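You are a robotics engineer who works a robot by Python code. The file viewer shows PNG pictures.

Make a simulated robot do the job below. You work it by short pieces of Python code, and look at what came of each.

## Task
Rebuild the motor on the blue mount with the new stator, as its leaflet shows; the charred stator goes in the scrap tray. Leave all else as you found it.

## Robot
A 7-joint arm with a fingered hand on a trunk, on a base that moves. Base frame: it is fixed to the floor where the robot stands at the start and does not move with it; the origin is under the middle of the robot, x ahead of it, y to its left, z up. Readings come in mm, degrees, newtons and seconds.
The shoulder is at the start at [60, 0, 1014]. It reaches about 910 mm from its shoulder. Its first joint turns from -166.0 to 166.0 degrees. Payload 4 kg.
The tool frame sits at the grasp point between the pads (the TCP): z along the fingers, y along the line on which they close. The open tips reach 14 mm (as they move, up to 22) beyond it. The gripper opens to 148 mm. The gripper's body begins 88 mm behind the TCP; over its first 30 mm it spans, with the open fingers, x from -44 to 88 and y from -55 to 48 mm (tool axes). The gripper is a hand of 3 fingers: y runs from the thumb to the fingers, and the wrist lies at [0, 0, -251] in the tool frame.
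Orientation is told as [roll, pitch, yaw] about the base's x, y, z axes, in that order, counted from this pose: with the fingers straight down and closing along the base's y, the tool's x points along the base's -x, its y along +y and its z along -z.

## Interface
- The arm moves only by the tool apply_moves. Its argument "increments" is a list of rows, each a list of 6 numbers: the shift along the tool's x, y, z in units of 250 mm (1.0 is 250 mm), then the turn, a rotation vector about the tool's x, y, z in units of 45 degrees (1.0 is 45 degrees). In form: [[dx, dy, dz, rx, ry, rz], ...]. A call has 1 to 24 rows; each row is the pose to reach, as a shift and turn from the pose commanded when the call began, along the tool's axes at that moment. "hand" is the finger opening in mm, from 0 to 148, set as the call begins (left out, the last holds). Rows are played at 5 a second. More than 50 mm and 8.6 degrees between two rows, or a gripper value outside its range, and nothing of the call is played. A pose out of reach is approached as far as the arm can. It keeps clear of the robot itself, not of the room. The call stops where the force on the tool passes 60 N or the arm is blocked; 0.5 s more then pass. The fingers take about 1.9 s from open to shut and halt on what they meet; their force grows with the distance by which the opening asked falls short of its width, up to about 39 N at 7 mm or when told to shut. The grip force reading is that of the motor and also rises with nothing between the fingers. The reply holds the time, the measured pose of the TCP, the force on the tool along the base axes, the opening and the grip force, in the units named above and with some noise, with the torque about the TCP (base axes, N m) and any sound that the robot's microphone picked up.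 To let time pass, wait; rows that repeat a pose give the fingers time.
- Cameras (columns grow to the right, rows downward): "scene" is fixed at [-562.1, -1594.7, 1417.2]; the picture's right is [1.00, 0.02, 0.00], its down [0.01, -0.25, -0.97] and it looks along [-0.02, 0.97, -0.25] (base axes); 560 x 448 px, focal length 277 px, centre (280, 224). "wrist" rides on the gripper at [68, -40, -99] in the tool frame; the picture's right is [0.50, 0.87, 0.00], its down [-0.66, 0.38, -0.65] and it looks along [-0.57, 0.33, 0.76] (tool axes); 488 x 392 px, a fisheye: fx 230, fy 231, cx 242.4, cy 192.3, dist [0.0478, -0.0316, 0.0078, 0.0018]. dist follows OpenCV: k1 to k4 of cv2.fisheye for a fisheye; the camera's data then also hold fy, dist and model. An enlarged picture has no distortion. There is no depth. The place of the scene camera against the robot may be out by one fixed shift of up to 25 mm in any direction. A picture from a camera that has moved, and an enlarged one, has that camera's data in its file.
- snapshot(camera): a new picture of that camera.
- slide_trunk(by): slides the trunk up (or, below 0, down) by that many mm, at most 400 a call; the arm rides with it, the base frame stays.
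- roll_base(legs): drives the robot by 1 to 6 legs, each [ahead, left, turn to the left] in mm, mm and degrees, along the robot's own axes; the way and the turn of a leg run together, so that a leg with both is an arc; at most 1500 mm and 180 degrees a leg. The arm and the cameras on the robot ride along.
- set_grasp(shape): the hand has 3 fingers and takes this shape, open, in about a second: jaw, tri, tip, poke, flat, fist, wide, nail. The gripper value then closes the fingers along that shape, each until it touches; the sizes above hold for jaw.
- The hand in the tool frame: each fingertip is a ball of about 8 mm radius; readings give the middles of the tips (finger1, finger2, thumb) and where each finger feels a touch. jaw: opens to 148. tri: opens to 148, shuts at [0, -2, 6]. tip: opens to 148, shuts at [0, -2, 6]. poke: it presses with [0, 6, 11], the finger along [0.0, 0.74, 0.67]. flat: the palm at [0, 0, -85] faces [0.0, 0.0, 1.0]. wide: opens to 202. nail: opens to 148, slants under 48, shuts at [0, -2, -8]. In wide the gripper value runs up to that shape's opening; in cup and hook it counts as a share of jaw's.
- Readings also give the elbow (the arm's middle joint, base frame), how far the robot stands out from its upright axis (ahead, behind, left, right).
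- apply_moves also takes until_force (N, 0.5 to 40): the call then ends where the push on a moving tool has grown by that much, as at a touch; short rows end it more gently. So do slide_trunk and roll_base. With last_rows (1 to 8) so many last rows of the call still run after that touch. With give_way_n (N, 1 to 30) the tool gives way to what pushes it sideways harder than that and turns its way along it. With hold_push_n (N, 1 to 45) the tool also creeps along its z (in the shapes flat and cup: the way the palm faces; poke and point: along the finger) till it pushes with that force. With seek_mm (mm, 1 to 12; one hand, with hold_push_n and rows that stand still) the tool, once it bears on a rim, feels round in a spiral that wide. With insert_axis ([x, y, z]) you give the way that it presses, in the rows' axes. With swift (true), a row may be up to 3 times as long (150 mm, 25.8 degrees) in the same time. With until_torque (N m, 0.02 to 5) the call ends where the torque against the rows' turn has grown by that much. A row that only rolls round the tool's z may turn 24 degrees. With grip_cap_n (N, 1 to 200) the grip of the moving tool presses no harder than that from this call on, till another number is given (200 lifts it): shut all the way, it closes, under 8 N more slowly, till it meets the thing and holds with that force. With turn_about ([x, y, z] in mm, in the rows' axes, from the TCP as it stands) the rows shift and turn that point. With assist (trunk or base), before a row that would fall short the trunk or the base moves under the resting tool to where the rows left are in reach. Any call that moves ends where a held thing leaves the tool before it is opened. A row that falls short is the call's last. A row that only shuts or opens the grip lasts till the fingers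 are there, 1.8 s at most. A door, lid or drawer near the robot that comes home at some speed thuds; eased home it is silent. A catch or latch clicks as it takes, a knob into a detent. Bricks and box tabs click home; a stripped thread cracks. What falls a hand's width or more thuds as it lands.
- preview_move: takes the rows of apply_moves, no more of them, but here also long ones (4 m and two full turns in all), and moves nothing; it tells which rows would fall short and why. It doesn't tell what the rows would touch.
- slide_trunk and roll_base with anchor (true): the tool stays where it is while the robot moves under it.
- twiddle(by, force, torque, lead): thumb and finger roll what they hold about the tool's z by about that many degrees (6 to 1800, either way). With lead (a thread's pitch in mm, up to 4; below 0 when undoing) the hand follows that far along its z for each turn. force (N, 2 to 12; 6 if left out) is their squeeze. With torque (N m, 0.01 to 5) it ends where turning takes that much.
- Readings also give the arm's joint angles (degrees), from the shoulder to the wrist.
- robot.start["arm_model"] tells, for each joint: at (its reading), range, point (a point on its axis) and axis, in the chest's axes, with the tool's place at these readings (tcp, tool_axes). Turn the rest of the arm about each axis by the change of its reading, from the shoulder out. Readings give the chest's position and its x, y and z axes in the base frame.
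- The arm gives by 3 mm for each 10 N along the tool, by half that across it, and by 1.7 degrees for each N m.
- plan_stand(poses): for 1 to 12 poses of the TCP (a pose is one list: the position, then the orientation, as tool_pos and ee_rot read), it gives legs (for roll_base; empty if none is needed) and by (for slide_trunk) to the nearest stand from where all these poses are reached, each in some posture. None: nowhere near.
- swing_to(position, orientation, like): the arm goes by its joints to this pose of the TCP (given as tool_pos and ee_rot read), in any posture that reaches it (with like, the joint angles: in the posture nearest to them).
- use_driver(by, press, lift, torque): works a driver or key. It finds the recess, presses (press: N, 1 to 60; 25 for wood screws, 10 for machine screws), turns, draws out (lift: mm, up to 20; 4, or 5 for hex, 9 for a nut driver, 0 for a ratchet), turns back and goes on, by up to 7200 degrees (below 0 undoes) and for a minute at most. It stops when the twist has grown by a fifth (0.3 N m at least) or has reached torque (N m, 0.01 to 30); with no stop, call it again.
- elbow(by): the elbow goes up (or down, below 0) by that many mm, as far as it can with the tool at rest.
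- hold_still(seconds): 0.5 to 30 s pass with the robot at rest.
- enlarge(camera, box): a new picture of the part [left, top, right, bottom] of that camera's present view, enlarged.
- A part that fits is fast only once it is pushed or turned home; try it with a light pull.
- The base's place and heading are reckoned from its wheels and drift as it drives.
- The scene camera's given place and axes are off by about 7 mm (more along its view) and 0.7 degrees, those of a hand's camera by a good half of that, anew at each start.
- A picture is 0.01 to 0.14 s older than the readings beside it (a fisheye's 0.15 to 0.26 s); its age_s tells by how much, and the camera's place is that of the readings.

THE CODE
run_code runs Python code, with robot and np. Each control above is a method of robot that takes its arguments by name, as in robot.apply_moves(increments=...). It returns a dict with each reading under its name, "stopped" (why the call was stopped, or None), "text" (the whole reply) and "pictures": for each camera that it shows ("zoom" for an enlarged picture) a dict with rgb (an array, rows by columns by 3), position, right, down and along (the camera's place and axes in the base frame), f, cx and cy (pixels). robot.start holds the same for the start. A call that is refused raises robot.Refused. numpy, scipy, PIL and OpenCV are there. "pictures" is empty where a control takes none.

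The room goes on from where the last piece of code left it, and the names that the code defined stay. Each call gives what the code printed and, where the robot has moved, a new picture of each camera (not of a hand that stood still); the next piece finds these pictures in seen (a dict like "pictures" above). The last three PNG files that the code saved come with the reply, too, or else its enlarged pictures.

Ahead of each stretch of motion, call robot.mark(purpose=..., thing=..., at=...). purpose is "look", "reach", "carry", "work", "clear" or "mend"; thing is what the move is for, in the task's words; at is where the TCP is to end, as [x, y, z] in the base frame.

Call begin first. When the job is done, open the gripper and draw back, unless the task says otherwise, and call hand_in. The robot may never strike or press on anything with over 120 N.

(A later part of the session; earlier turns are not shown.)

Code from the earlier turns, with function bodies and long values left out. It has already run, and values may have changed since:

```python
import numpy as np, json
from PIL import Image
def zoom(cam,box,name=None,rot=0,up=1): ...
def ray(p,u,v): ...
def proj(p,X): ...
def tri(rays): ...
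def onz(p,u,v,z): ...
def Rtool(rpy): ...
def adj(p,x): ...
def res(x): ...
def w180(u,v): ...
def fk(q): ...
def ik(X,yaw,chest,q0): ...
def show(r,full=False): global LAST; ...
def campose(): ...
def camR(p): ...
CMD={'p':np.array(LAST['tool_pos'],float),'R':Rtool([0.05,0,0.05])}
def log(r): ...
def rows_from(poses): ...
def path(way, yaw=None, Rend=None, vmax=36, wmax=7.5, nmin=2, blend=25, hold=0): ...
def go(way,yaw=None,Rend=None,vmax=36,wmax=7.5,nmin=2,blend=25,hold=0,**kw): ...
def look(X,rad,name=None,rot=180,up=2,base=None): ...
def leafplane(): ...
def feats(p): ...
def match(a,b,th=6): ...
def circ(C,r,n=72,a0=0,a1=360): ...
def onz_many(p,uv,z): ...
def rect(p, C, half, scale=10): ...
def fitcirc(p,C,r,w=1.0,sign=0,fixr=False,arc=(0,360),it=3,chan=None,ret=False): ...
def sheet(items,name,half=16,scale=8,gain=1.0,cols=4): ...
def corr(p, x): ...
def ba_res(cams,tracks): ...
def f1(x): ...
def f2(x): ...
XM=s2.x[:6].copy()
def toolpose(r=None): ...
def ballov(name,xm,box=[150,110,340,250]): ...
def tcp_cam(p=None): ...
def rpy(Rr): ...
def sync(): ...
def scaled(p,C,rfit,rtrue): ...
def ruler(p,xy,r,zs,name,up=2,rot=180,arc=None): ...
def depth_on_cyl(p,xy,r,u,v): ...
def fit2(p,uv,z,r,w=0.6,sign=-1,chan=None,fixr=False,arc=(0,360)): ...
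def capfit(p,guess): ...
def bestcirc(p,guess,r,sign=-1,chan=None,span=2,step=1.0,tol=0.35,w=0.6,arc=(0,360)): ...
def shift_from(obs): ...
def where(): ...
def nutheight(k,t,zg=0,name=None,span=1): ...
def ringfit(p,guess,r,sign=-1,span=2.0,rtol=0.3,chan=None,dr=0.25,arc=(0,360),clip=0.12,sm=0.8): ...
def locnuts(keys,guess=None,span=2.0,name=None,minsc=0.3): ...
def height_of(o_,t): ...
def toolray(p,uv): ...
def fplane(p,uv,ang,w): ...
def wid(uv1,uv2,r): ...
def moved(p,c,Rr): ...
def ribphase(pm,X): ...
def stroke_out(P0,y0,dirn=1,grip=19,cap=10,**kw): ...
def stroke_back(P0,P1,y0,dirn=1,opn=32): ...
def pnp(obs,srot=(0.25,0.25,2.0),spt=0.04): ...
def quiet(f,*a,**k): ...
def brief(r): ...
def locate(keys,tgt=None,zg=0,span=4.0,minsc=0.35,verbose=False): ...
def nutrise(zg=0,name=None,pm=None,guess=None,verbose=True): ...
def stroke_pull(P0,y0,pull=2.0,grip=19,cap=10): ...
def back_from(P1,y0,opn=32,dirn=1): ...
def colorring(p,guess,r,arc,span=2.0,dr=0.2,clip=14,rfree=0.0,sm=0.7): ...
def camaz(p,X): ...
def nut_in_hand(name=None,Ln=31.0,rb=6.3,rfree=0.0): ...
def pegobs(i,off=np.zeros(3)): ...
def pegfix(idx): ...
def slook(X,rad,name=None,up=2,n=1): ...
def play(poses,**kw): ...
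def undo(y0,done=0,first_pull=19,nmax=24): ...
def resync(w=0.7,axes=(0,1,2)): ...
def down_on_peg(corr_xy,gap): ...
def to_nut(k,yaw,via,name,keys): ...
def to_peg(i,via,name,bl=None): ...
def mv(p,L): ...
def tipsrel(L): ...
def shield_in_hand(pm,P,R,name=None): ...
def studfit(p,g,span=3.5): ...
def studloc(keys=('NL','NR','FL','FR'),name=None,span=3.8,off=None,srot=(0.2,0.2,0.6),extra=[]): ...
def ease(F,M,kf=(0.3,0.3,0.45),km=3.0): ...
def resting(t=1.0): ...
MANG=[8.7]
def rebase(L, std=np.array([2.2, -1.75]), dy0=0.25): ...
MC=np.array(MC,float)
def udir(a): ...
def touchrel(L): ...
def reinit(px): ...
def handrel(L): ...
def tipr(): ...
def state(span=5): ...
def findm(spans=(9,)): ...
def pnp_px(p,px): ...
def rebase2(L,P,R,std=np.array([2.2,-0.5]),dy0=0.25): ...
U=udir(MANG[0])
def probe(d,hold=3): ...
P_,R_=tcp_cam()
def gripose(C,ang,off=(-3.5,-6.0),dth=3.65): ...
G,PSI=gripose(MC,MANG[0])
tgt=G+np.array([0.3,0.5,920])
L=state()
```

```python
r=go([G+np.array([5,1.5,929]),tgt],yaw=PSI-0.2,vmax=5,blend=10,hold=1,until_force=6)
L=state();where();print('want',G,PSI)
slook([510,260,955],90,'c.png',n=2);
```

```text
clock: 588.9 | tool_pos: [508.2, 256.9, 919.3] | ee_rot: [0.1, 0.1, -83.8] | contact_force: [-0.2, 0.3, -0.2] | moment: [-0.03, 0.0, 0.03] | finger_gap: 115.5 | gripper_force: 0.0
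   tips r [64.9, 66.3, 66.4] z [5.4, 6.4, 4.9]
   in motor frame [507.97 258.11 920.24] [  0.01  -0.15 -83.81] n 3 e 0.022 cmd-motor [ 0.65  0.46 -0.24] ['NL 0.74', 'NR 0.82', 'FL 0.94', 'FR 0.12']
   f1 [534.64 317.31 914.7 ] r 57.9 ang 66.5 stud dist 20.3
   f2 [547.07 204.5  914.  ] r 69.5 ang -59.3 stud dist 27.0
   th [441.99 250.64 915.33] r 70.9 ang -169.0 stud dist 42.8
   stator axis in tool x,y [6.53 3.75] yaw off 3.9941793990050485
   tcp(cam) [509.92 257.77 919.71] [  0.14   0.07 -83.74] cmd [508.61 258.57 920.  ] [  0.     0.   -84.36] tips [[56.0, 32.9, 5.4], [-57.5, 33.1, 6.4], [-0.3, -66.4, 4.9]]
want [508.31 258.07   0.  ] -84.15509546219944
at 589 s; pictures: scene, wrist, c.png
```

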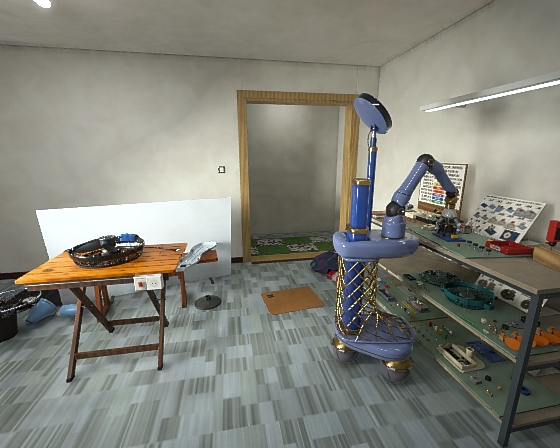

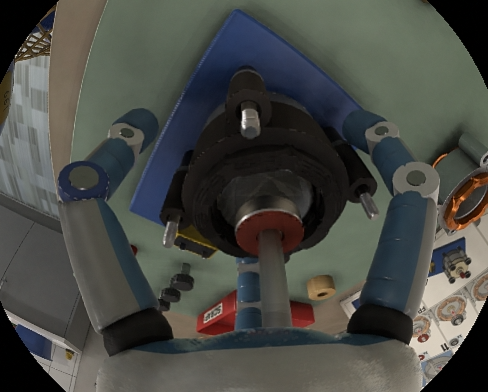

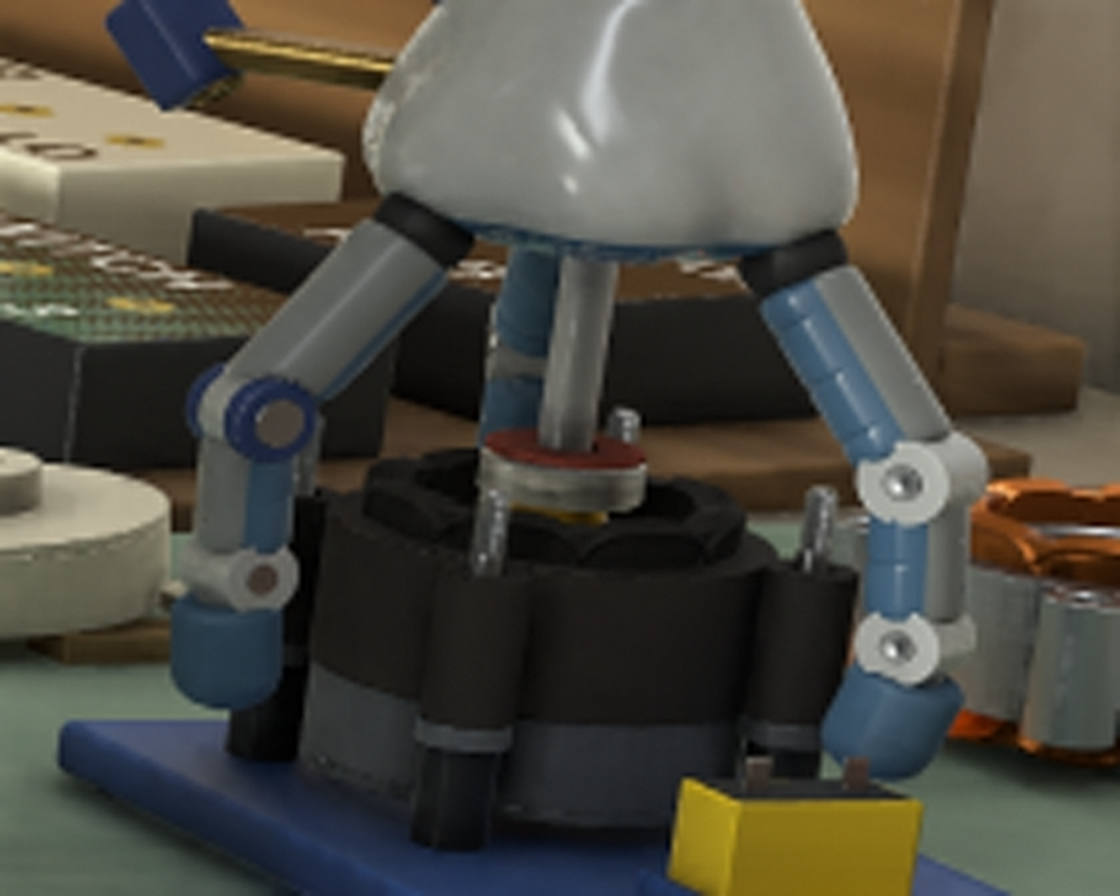

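```python
r=go(CMD['p']+[0,0.5,0],yaw=-84.6,hold=8,hand=58,grip_cap_n=4)
tipr();PW=r['pictures']['wrist'];s1=slook([510,260,935],90,'c.png',n=1);
```

```text
clock: 591.0 | tool_pos: [508.9, 257.9, 923.2] | ee_rot: [0.8, -0.2, -84.3] | contact_force: [0.8, 0.1, 4.5] | mean force: [0.28, -0.27, 5.77] | moment: [-0.23, -0.27, 0.07] | finger_gap: 72.5 | gripper_force: 4.2
   tips r [51.3, 39.2, 43.1] z [5.7, 6.0, 4.7]
Traceback (most recent call last):
  File "code123", line 2, in <module>
    tipr();PW=r['pictures']['wrist'];s1=slook([510,260,935],90,'c.png',n=1);
              ~~~~~~~~~~~~~^^^^^^^^^
KeyError: 'wrist'
at 591 s; pictures: scene, wrist
```

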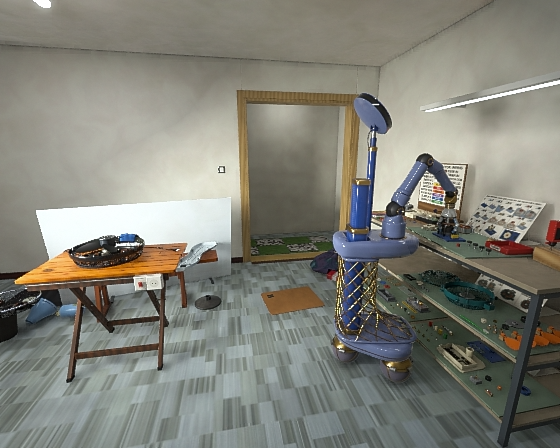

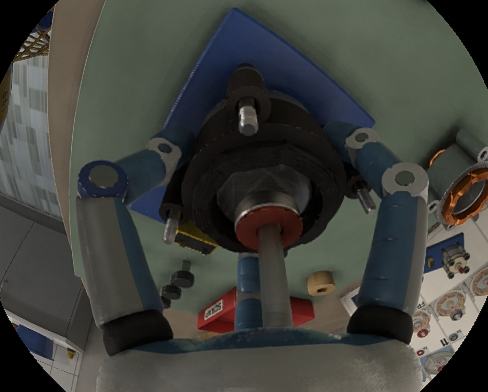

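```python
L=state();where()
s1=slook([525,240,925],50,'c.png',n=2);
look([MC[0],MC[1],935],85,'b.png');
```

```text
tips r [51.3, 39.2, 43.1] z [5.7, 6.0, 4.7]
   in motor frame [508.59 257.71 923.16] [  0.73  -0.37 -84.2 ] n 3 e 0.007 cmd-motor [ 0.02  1.36 -3.16] ['NL 0.81', 'NR 0.78', 'FL 0.93', 'FR 0.16']
   f1 [529.96 304.37 917.51] r 44.2 ang 65.4 stud dist 15.1
   f2 [532.82 226.76 917.64] r 43.0 ang -60.4 stud dist 14.8
   th [465.78 253.33 917.91] r 47.1 ang -166.6 stud dist 27.7
   stator axis in tool x,y [7.02 3.13] yaw off 3.606426457907034
   tcp(cam) [509.72 257.95 924.26] [  0.82  -0.33 -84.31] cmd [508.61 259.07 920.  ] [  0.    0.  -84.6] tips [[44.3, 25.9, 5.7], [-33.2, 20.9, 6.0], [0.0, -43.1, 4.7]]
at 595 s; pictures: c.png, b.png
```

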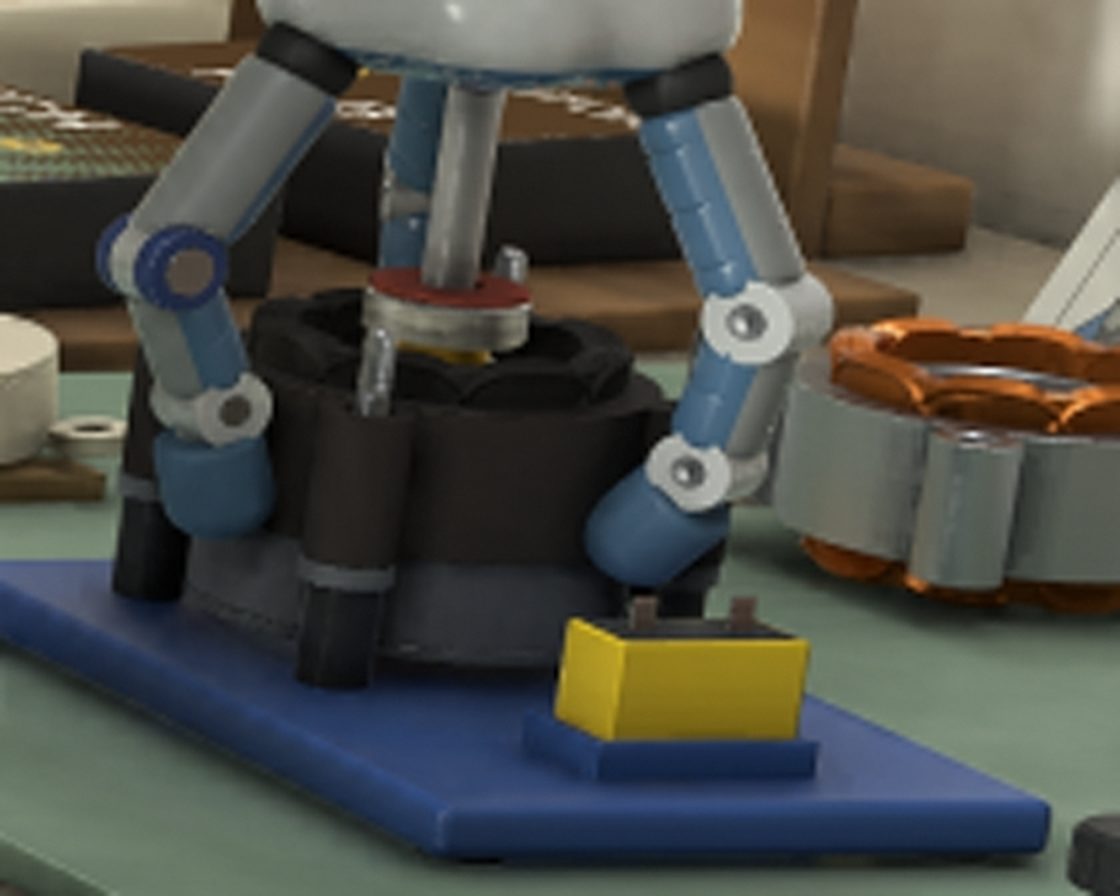

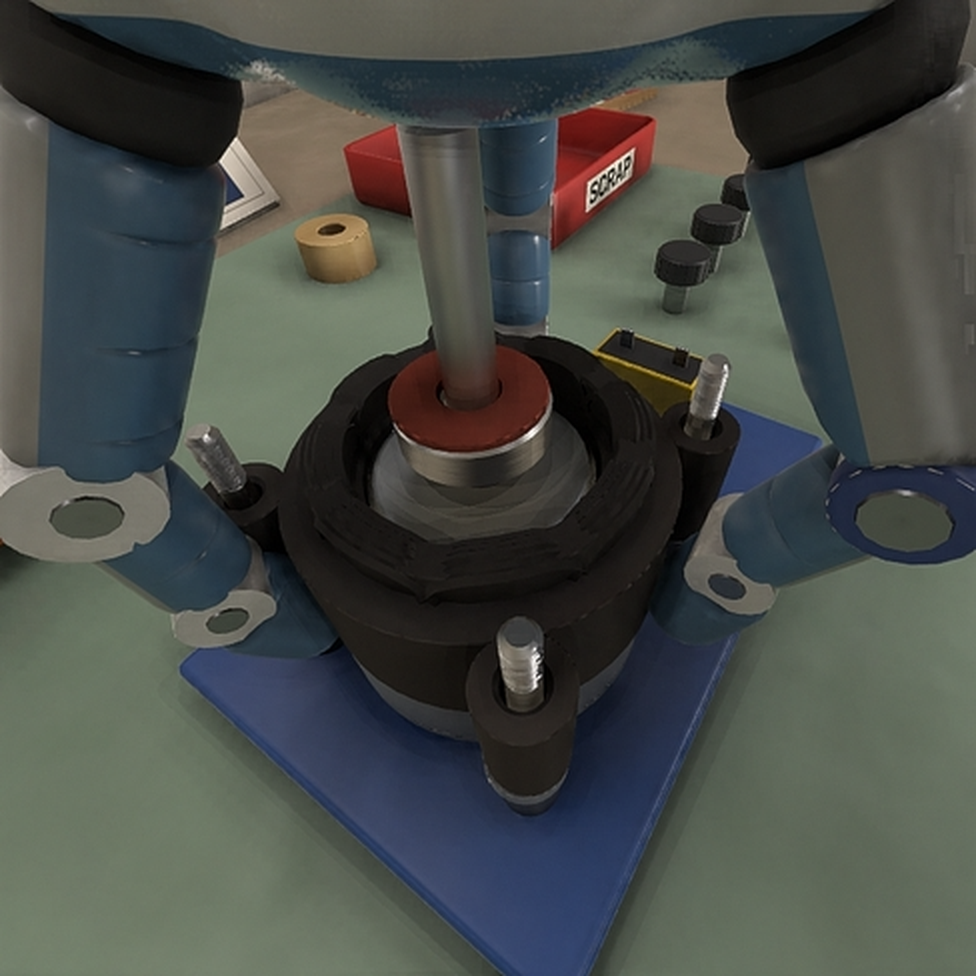

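```python
robot.mark(purpose='carry',thing='charred stator',at=[725,-5,915])
for k in range(2):
    r=go(CMD['p']+[0,0,4],vmax=2.5,hold=3);tipr();print(r['fingertips'])
s1=slook([525,240,925],50,'c.png',n=1);
```

```text
clock: 596.4 | tool_pos: [510.2, 258.9, 925.4] | ee_rot: [0.7, -0.3, -84.3] | contact_force: [-0.2, 0.5, 6.5] | mean force: [0.47, -0.2, 5.62] | moment: [-0.22, -0.42, -0.05] | finger_gap: 72.4 | gripper_force: 3.8
   tips r [51.3, 39.2, 43.1] z [5.7, 6.0, 4.7]
[[44.3, 25.9, 5.7], [-33.2, 20.9, 6.0], [0.0, -43.1, 4.7]]
clock: 598.0 | tool_pos: [508.9, 256.9, 929.9] | ee_rot: [0.7, -0.3, -84.3] | contact_force: [0.2, 0.5, 7.0] | mean force: [0.55, 0.06, 4.43] | moment: [-0.26, -0.37, -0.03] | finger_gap: 72.1 | gripper_force: 3.6
   tips r [51.3, 39.2, 43.1] z [5.7, 6.0, 4.7]
[[44.3, 25.9, 5.7], [-33.2, 20.9, 6.0], [0.0, -43.1, 4.7]]
at 599 s; pictures: scene, wrist, c.png
```

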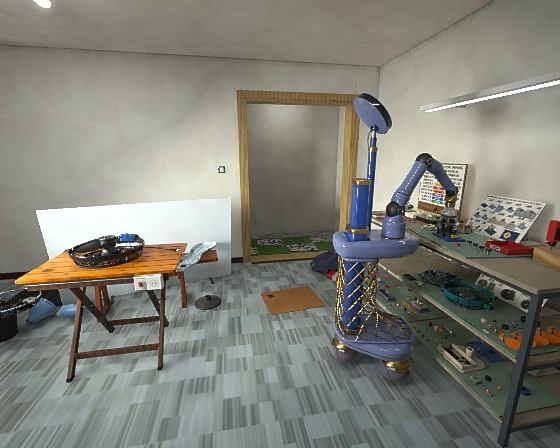

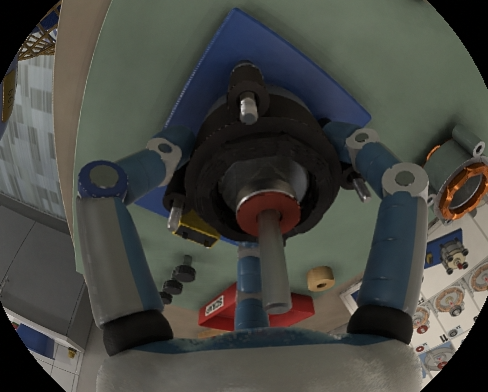

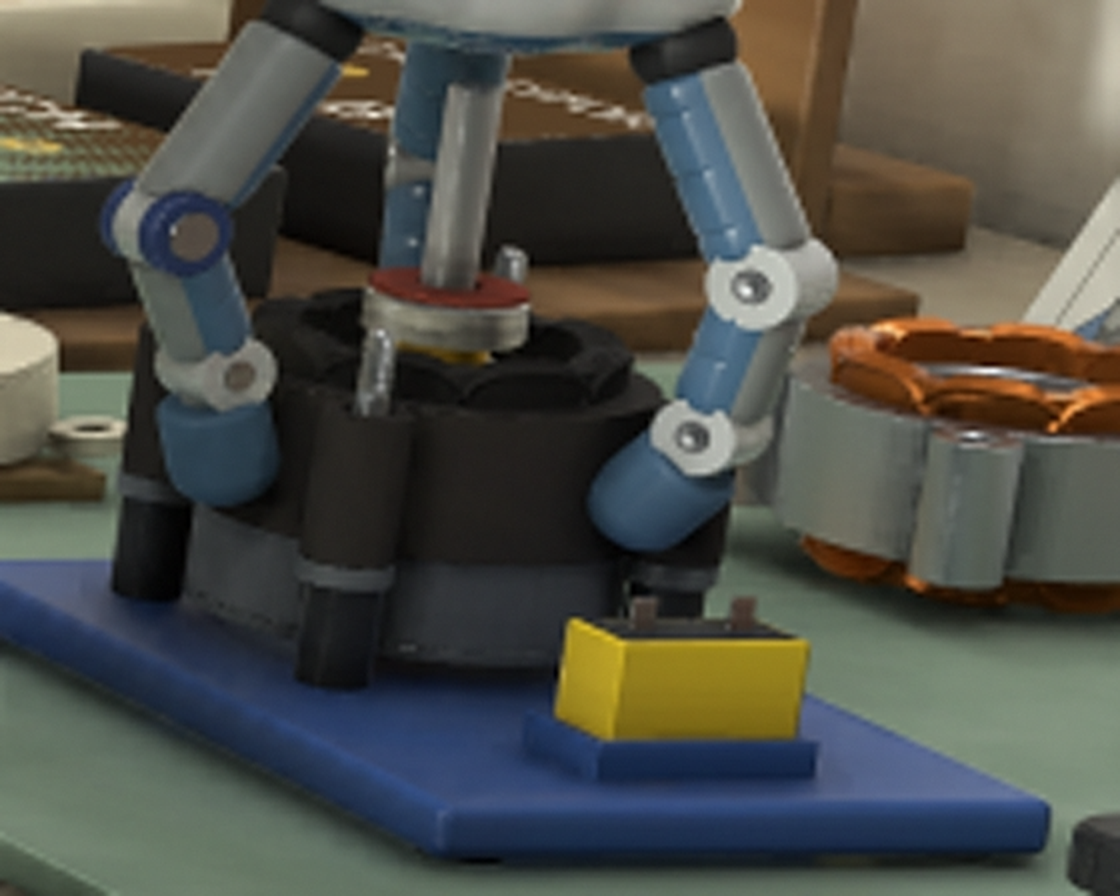

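```python
robot.mark(purpose='mend',thing='charred stator',at=[508,258,922])
r=go(CMD['p']+[0,0,-6],vmax=3,hold=4,hand=0,grip_cap_n=200);tipr();print(r['fingertips'])
s1=slook([525,240,925],50,'c.png',n=1)
if r['stopped'] or r.get('mean force',r['contact_force'])[2]>12:
    r=go(CMD['p'],hold=2,hand=84,grip_cap_n=200);tipr()
```

```text
clock: 600.7 | tool_pos: [508.6, 259.5, 924.7] | ee_rot: [0.2, -0.2, -83.7] | contact_force: [1.7, 3.0, 10.8] | mean force: [1.2, 1.49, 10.2] | moment: [-0.28, -0.05, 0.43] | finger_gap: 67.6 | gripper_force: 38.6
   tips r [47.8, 38.7, 36.6] z [6.3, 5.9, 2.8]
[[38.3, 28.6, 6.3], [-33.8, 18.9, 5.9], [-0.9, -36.6, 2.8]]
at 601 s; pictures: scene, wrist, c.png
```

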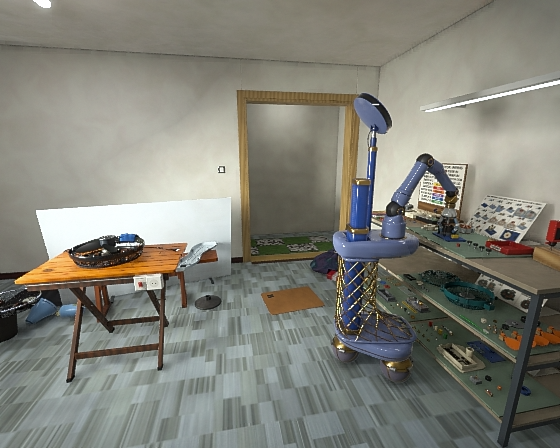

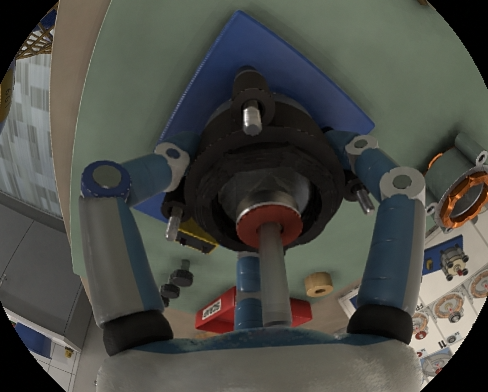

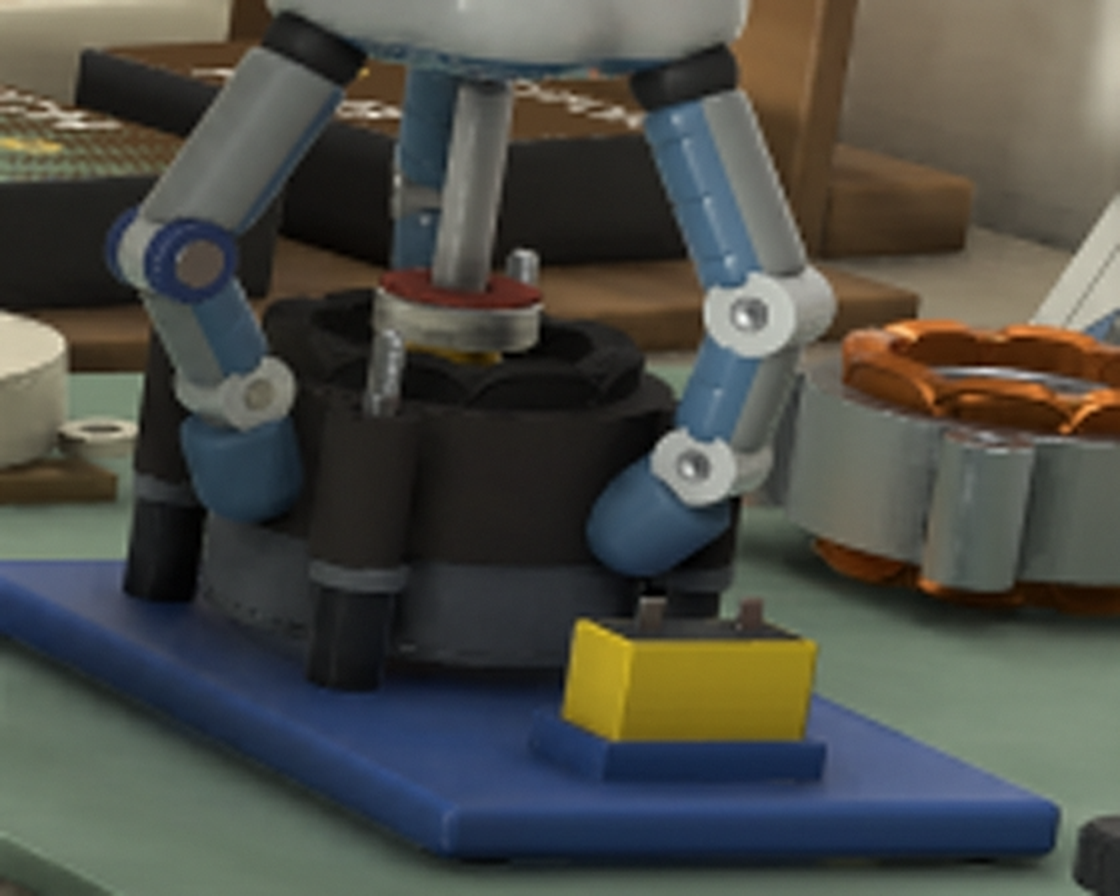

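```python
robot.mark(purpose='carry',thing='charred stator',at=[725,-5,915])
r=go(CMD['p']+[0.3,0.4,12],yaw=-84.0,vmax=6,hold=3);tipr();print(r['fingertips'])
s1=slook([525,240,925],50,'c.png',n=1)
```

```text
clock: 602.7 | tool_pos: [509.5, 258.7, 934.5] | ee_rot: [-0.1, 0.0, -83.1] | contact_force: [2.5, 0.4, 7.5] | mean force: [2.52, -0.18, 3.88] | moment: [-0.05, 0.19, 0.21] | finger_gap: 67.5 | gripper_force: 38.5
   tips r [47.8, 38.7, 36.6] z [6.3, 5.9, 2.8]
[[38.3, 28.6, 6.3], [-33.8, 18.9, 5.9], [-0.9, -36.6, 2.8]]
at 603 s; pictures: scene, wrist, c.png
```

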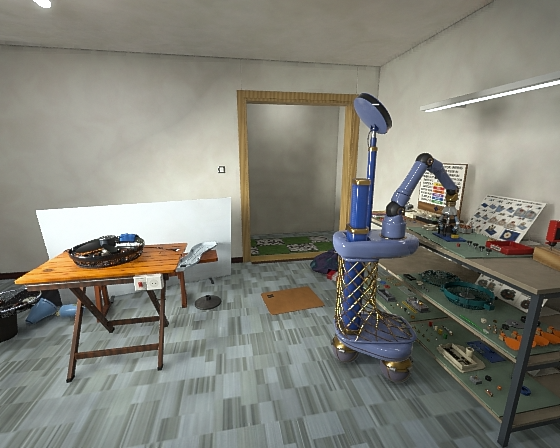

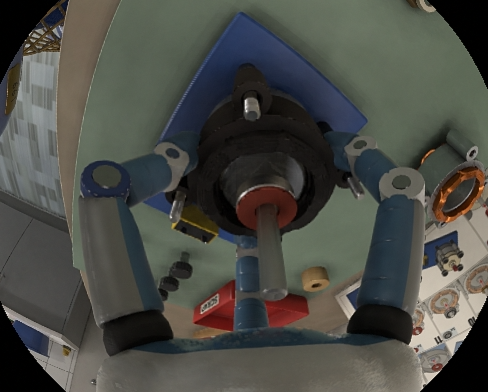

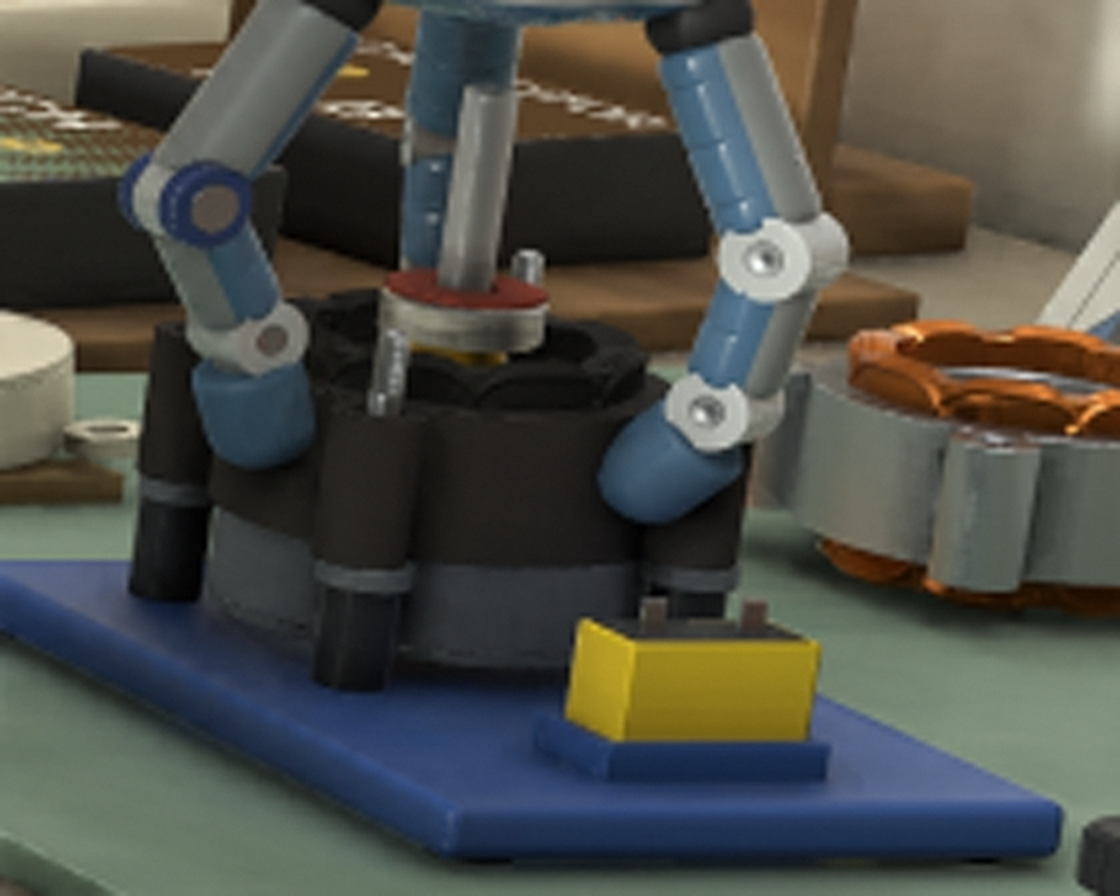

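```python
robot.mark(purpose='mend',thing='charred stator',at=[509,259,934])
r=go(CMD['p'],hold=2,hand=100);tipr()
s_now=np.mean([robot.snapshot(camera='scene')['pictures']['scene']['rgb'] for _ in range(4)],0).astype(np.uint8)
s_0=robot.start['pictures']['scene']['rgb']
box=(300,130,560,448)
A=Image.fromarray(s_0).crop(box).resize((780,954),Image.LANCZOS);B=Image.fromarray(s_now).crop(box).resize((780,954),Image.LANCZOS)
W=Image.new('RGB',(1560,954));W.paste(A,(0,0));W.paste(B,(780,0));W.save('a.png')
d=np.abs(s_0.astype(float)/s_0.mean()-s_now.astype(float)/s_now.mean()).mean(2)
Image.fromarray(np.clip(d*700,0,255).astype(np.uint8)).resize((1120,896)).save('b.png')
zoom('scene',[370,170,560,322],'c.png',up=2);
```

```text
clock: 606.6 | tool_pos: [512.4, 259.1, 939.0] | ee_rot: [0.0, 0.0, -82.9] | contact_force: [0.1, 0.1, 0.1] | mean force: [0.78, -0.01, 2.38] | moment: [-0.02, 0.03, 0.01] | finger_gap: 100.5 | gripper_force: 0.0
   tips r [57.9, 58.3, 58.2] z [6.1, 6.3, 4.7]
at 607 s; pictures: scene, wrist, a.png, b.png, c.png
```

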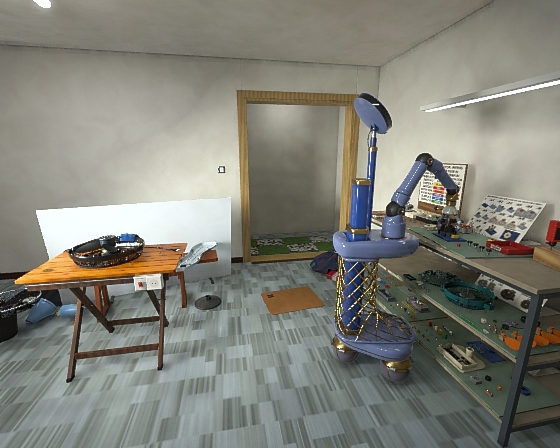

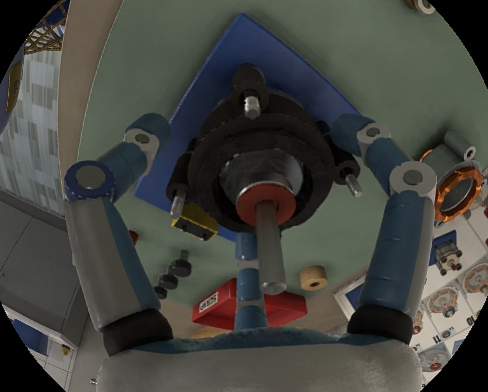

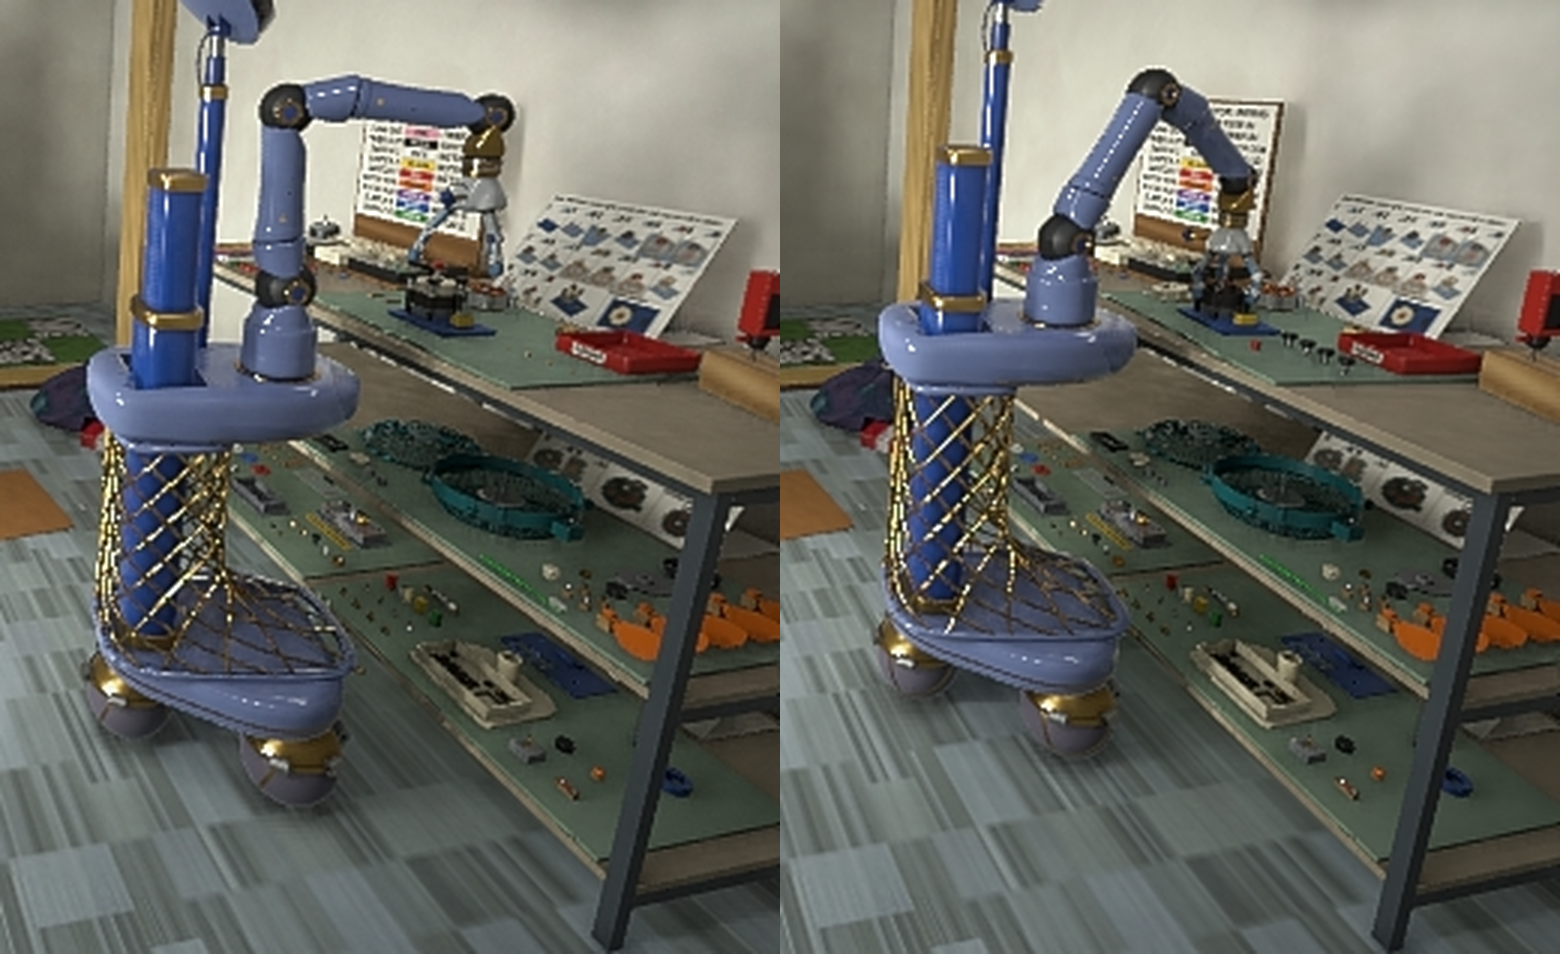

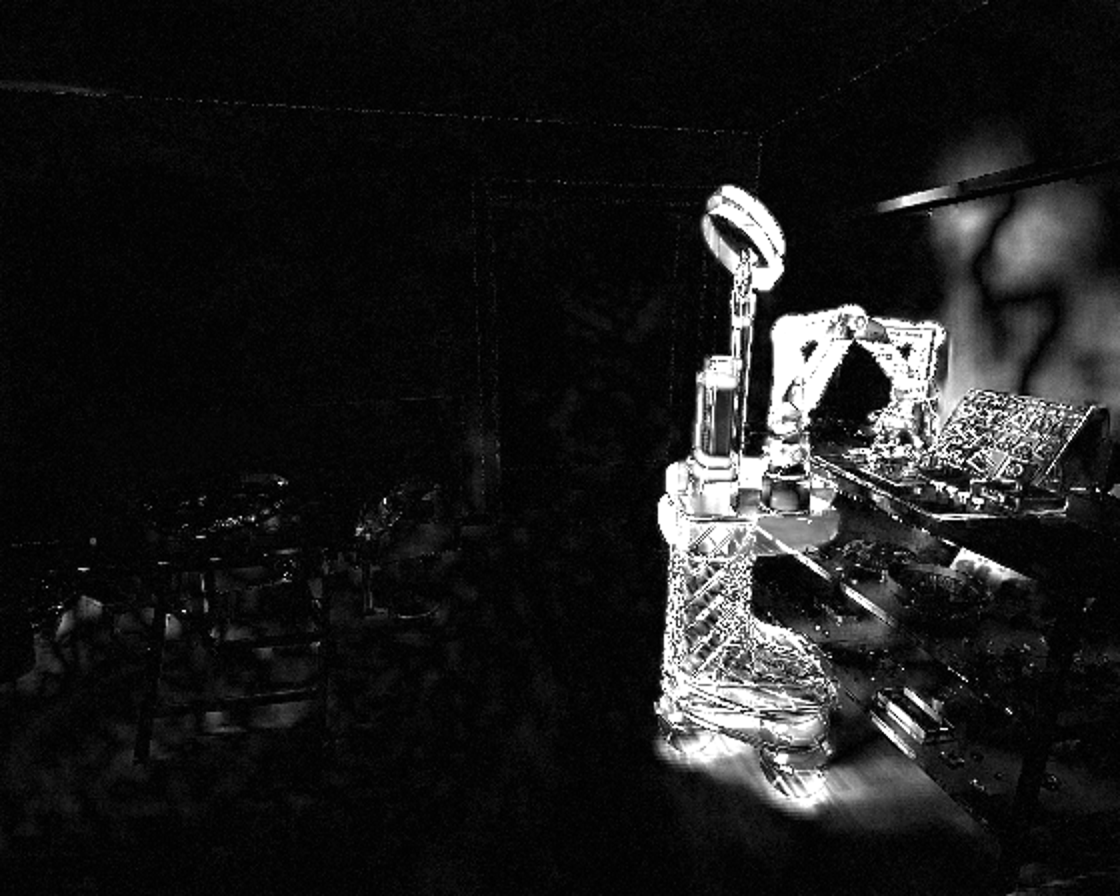

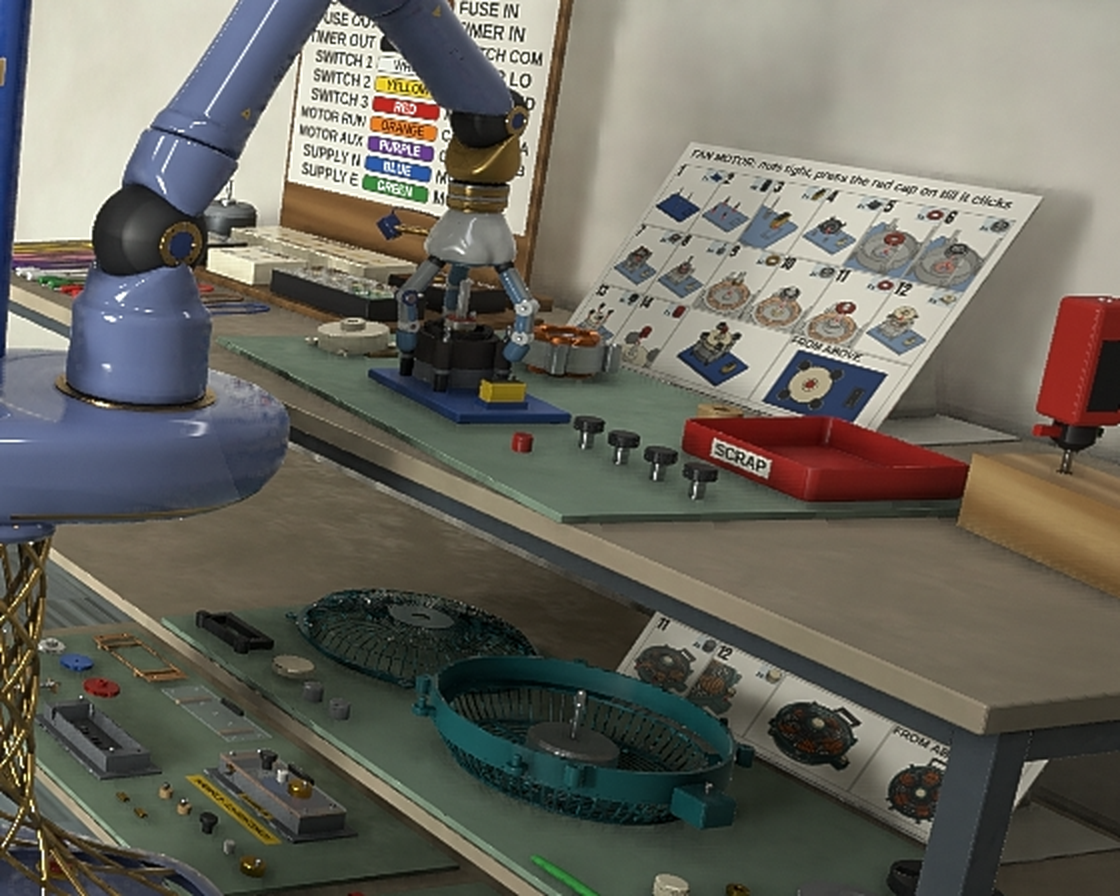

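```python
P_,R_=tcp_cam();print(P_,rpy(R_))
items=[]
for nm,X,rad,rr in (('ring',[724,146.6,885.5],45,(7.5,20)),('nut0',[545.1,62.6,897.5],40,(12.5,)),('cap',[477.3,51.5,884.5],40,(8.6,)),('stator',[683,362,908.7],75,(23.5,39.8))):
    pm=corr(look(X,rad),XM);items.append((nm,pm,np.array(X,float),rr))
sheet(items,'a.png',half=50,scale=5,cols=2)
L=studloc(span=6,srot=(0.2,0.2,5));print(MC,MANG)
look([MC[0],MC[1],880],130,'b.png');
```

```text
[511.53 258.93 939.35] [ -0.05   0.01 -82.89]
   in motor frame [507.01 259.59 939.35] [ -0.1   -0.1  -81.98] n 3 e 0.015 cmd-motor [ 1.9  -0.12 -5.35] ['NL 0.84', 'NR 0.73', 'FL 0.76', 'FR 0.30']
[511.58 264.2 ] [np.float64(2.1949045378005554)]
at 607 s; pictures: a.png, b.png
```

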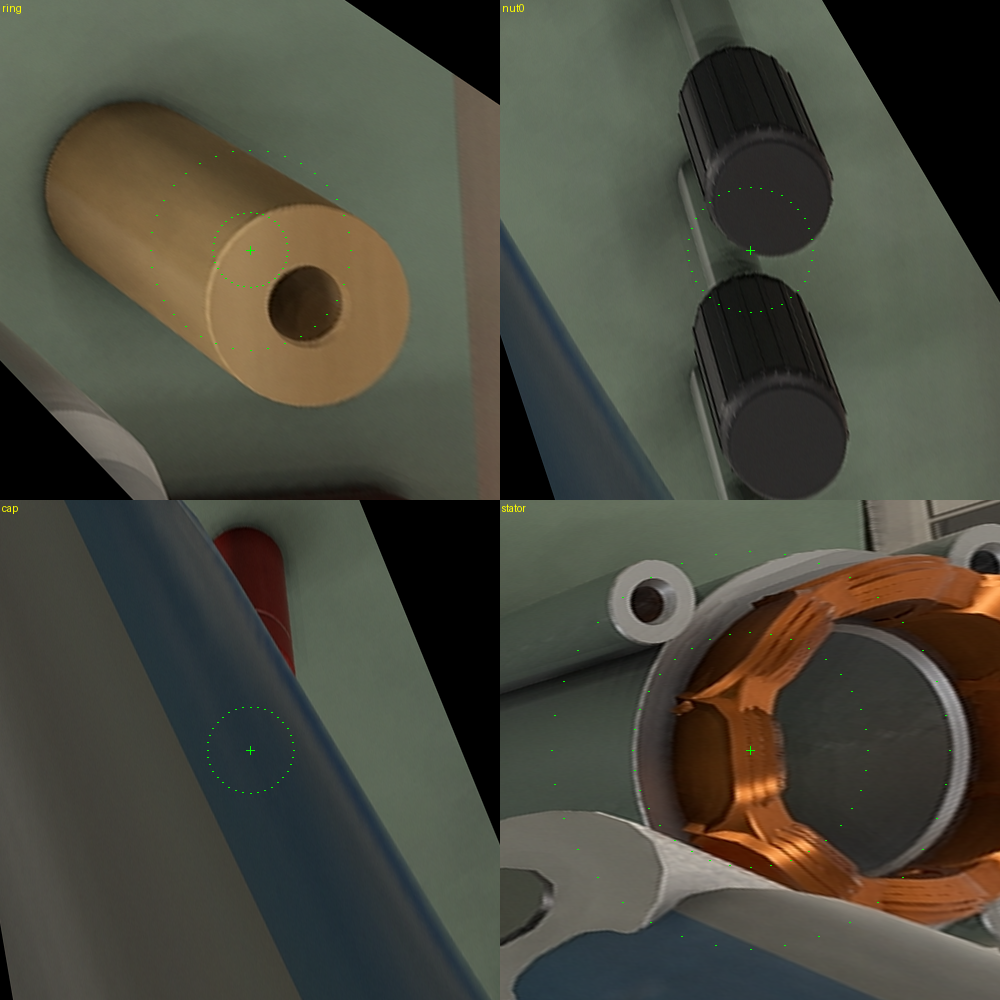

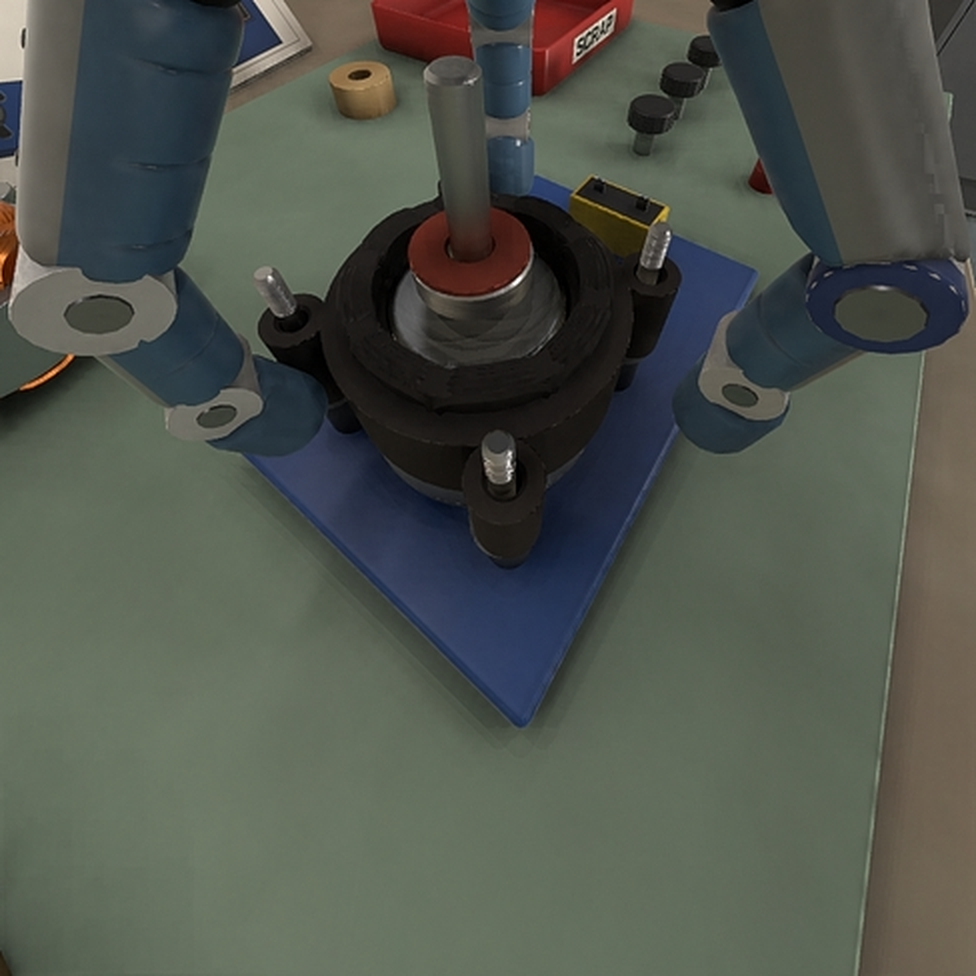

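```python
slook([505,455,885],70,'a.png',n=3)
slook([560,10,885],130,'b.png',n=3)
zoom('scene',[470,200,560,272],'c.png',up=2);
```

```text
at 607 s; pictures: a.png, b.png, c.png
```

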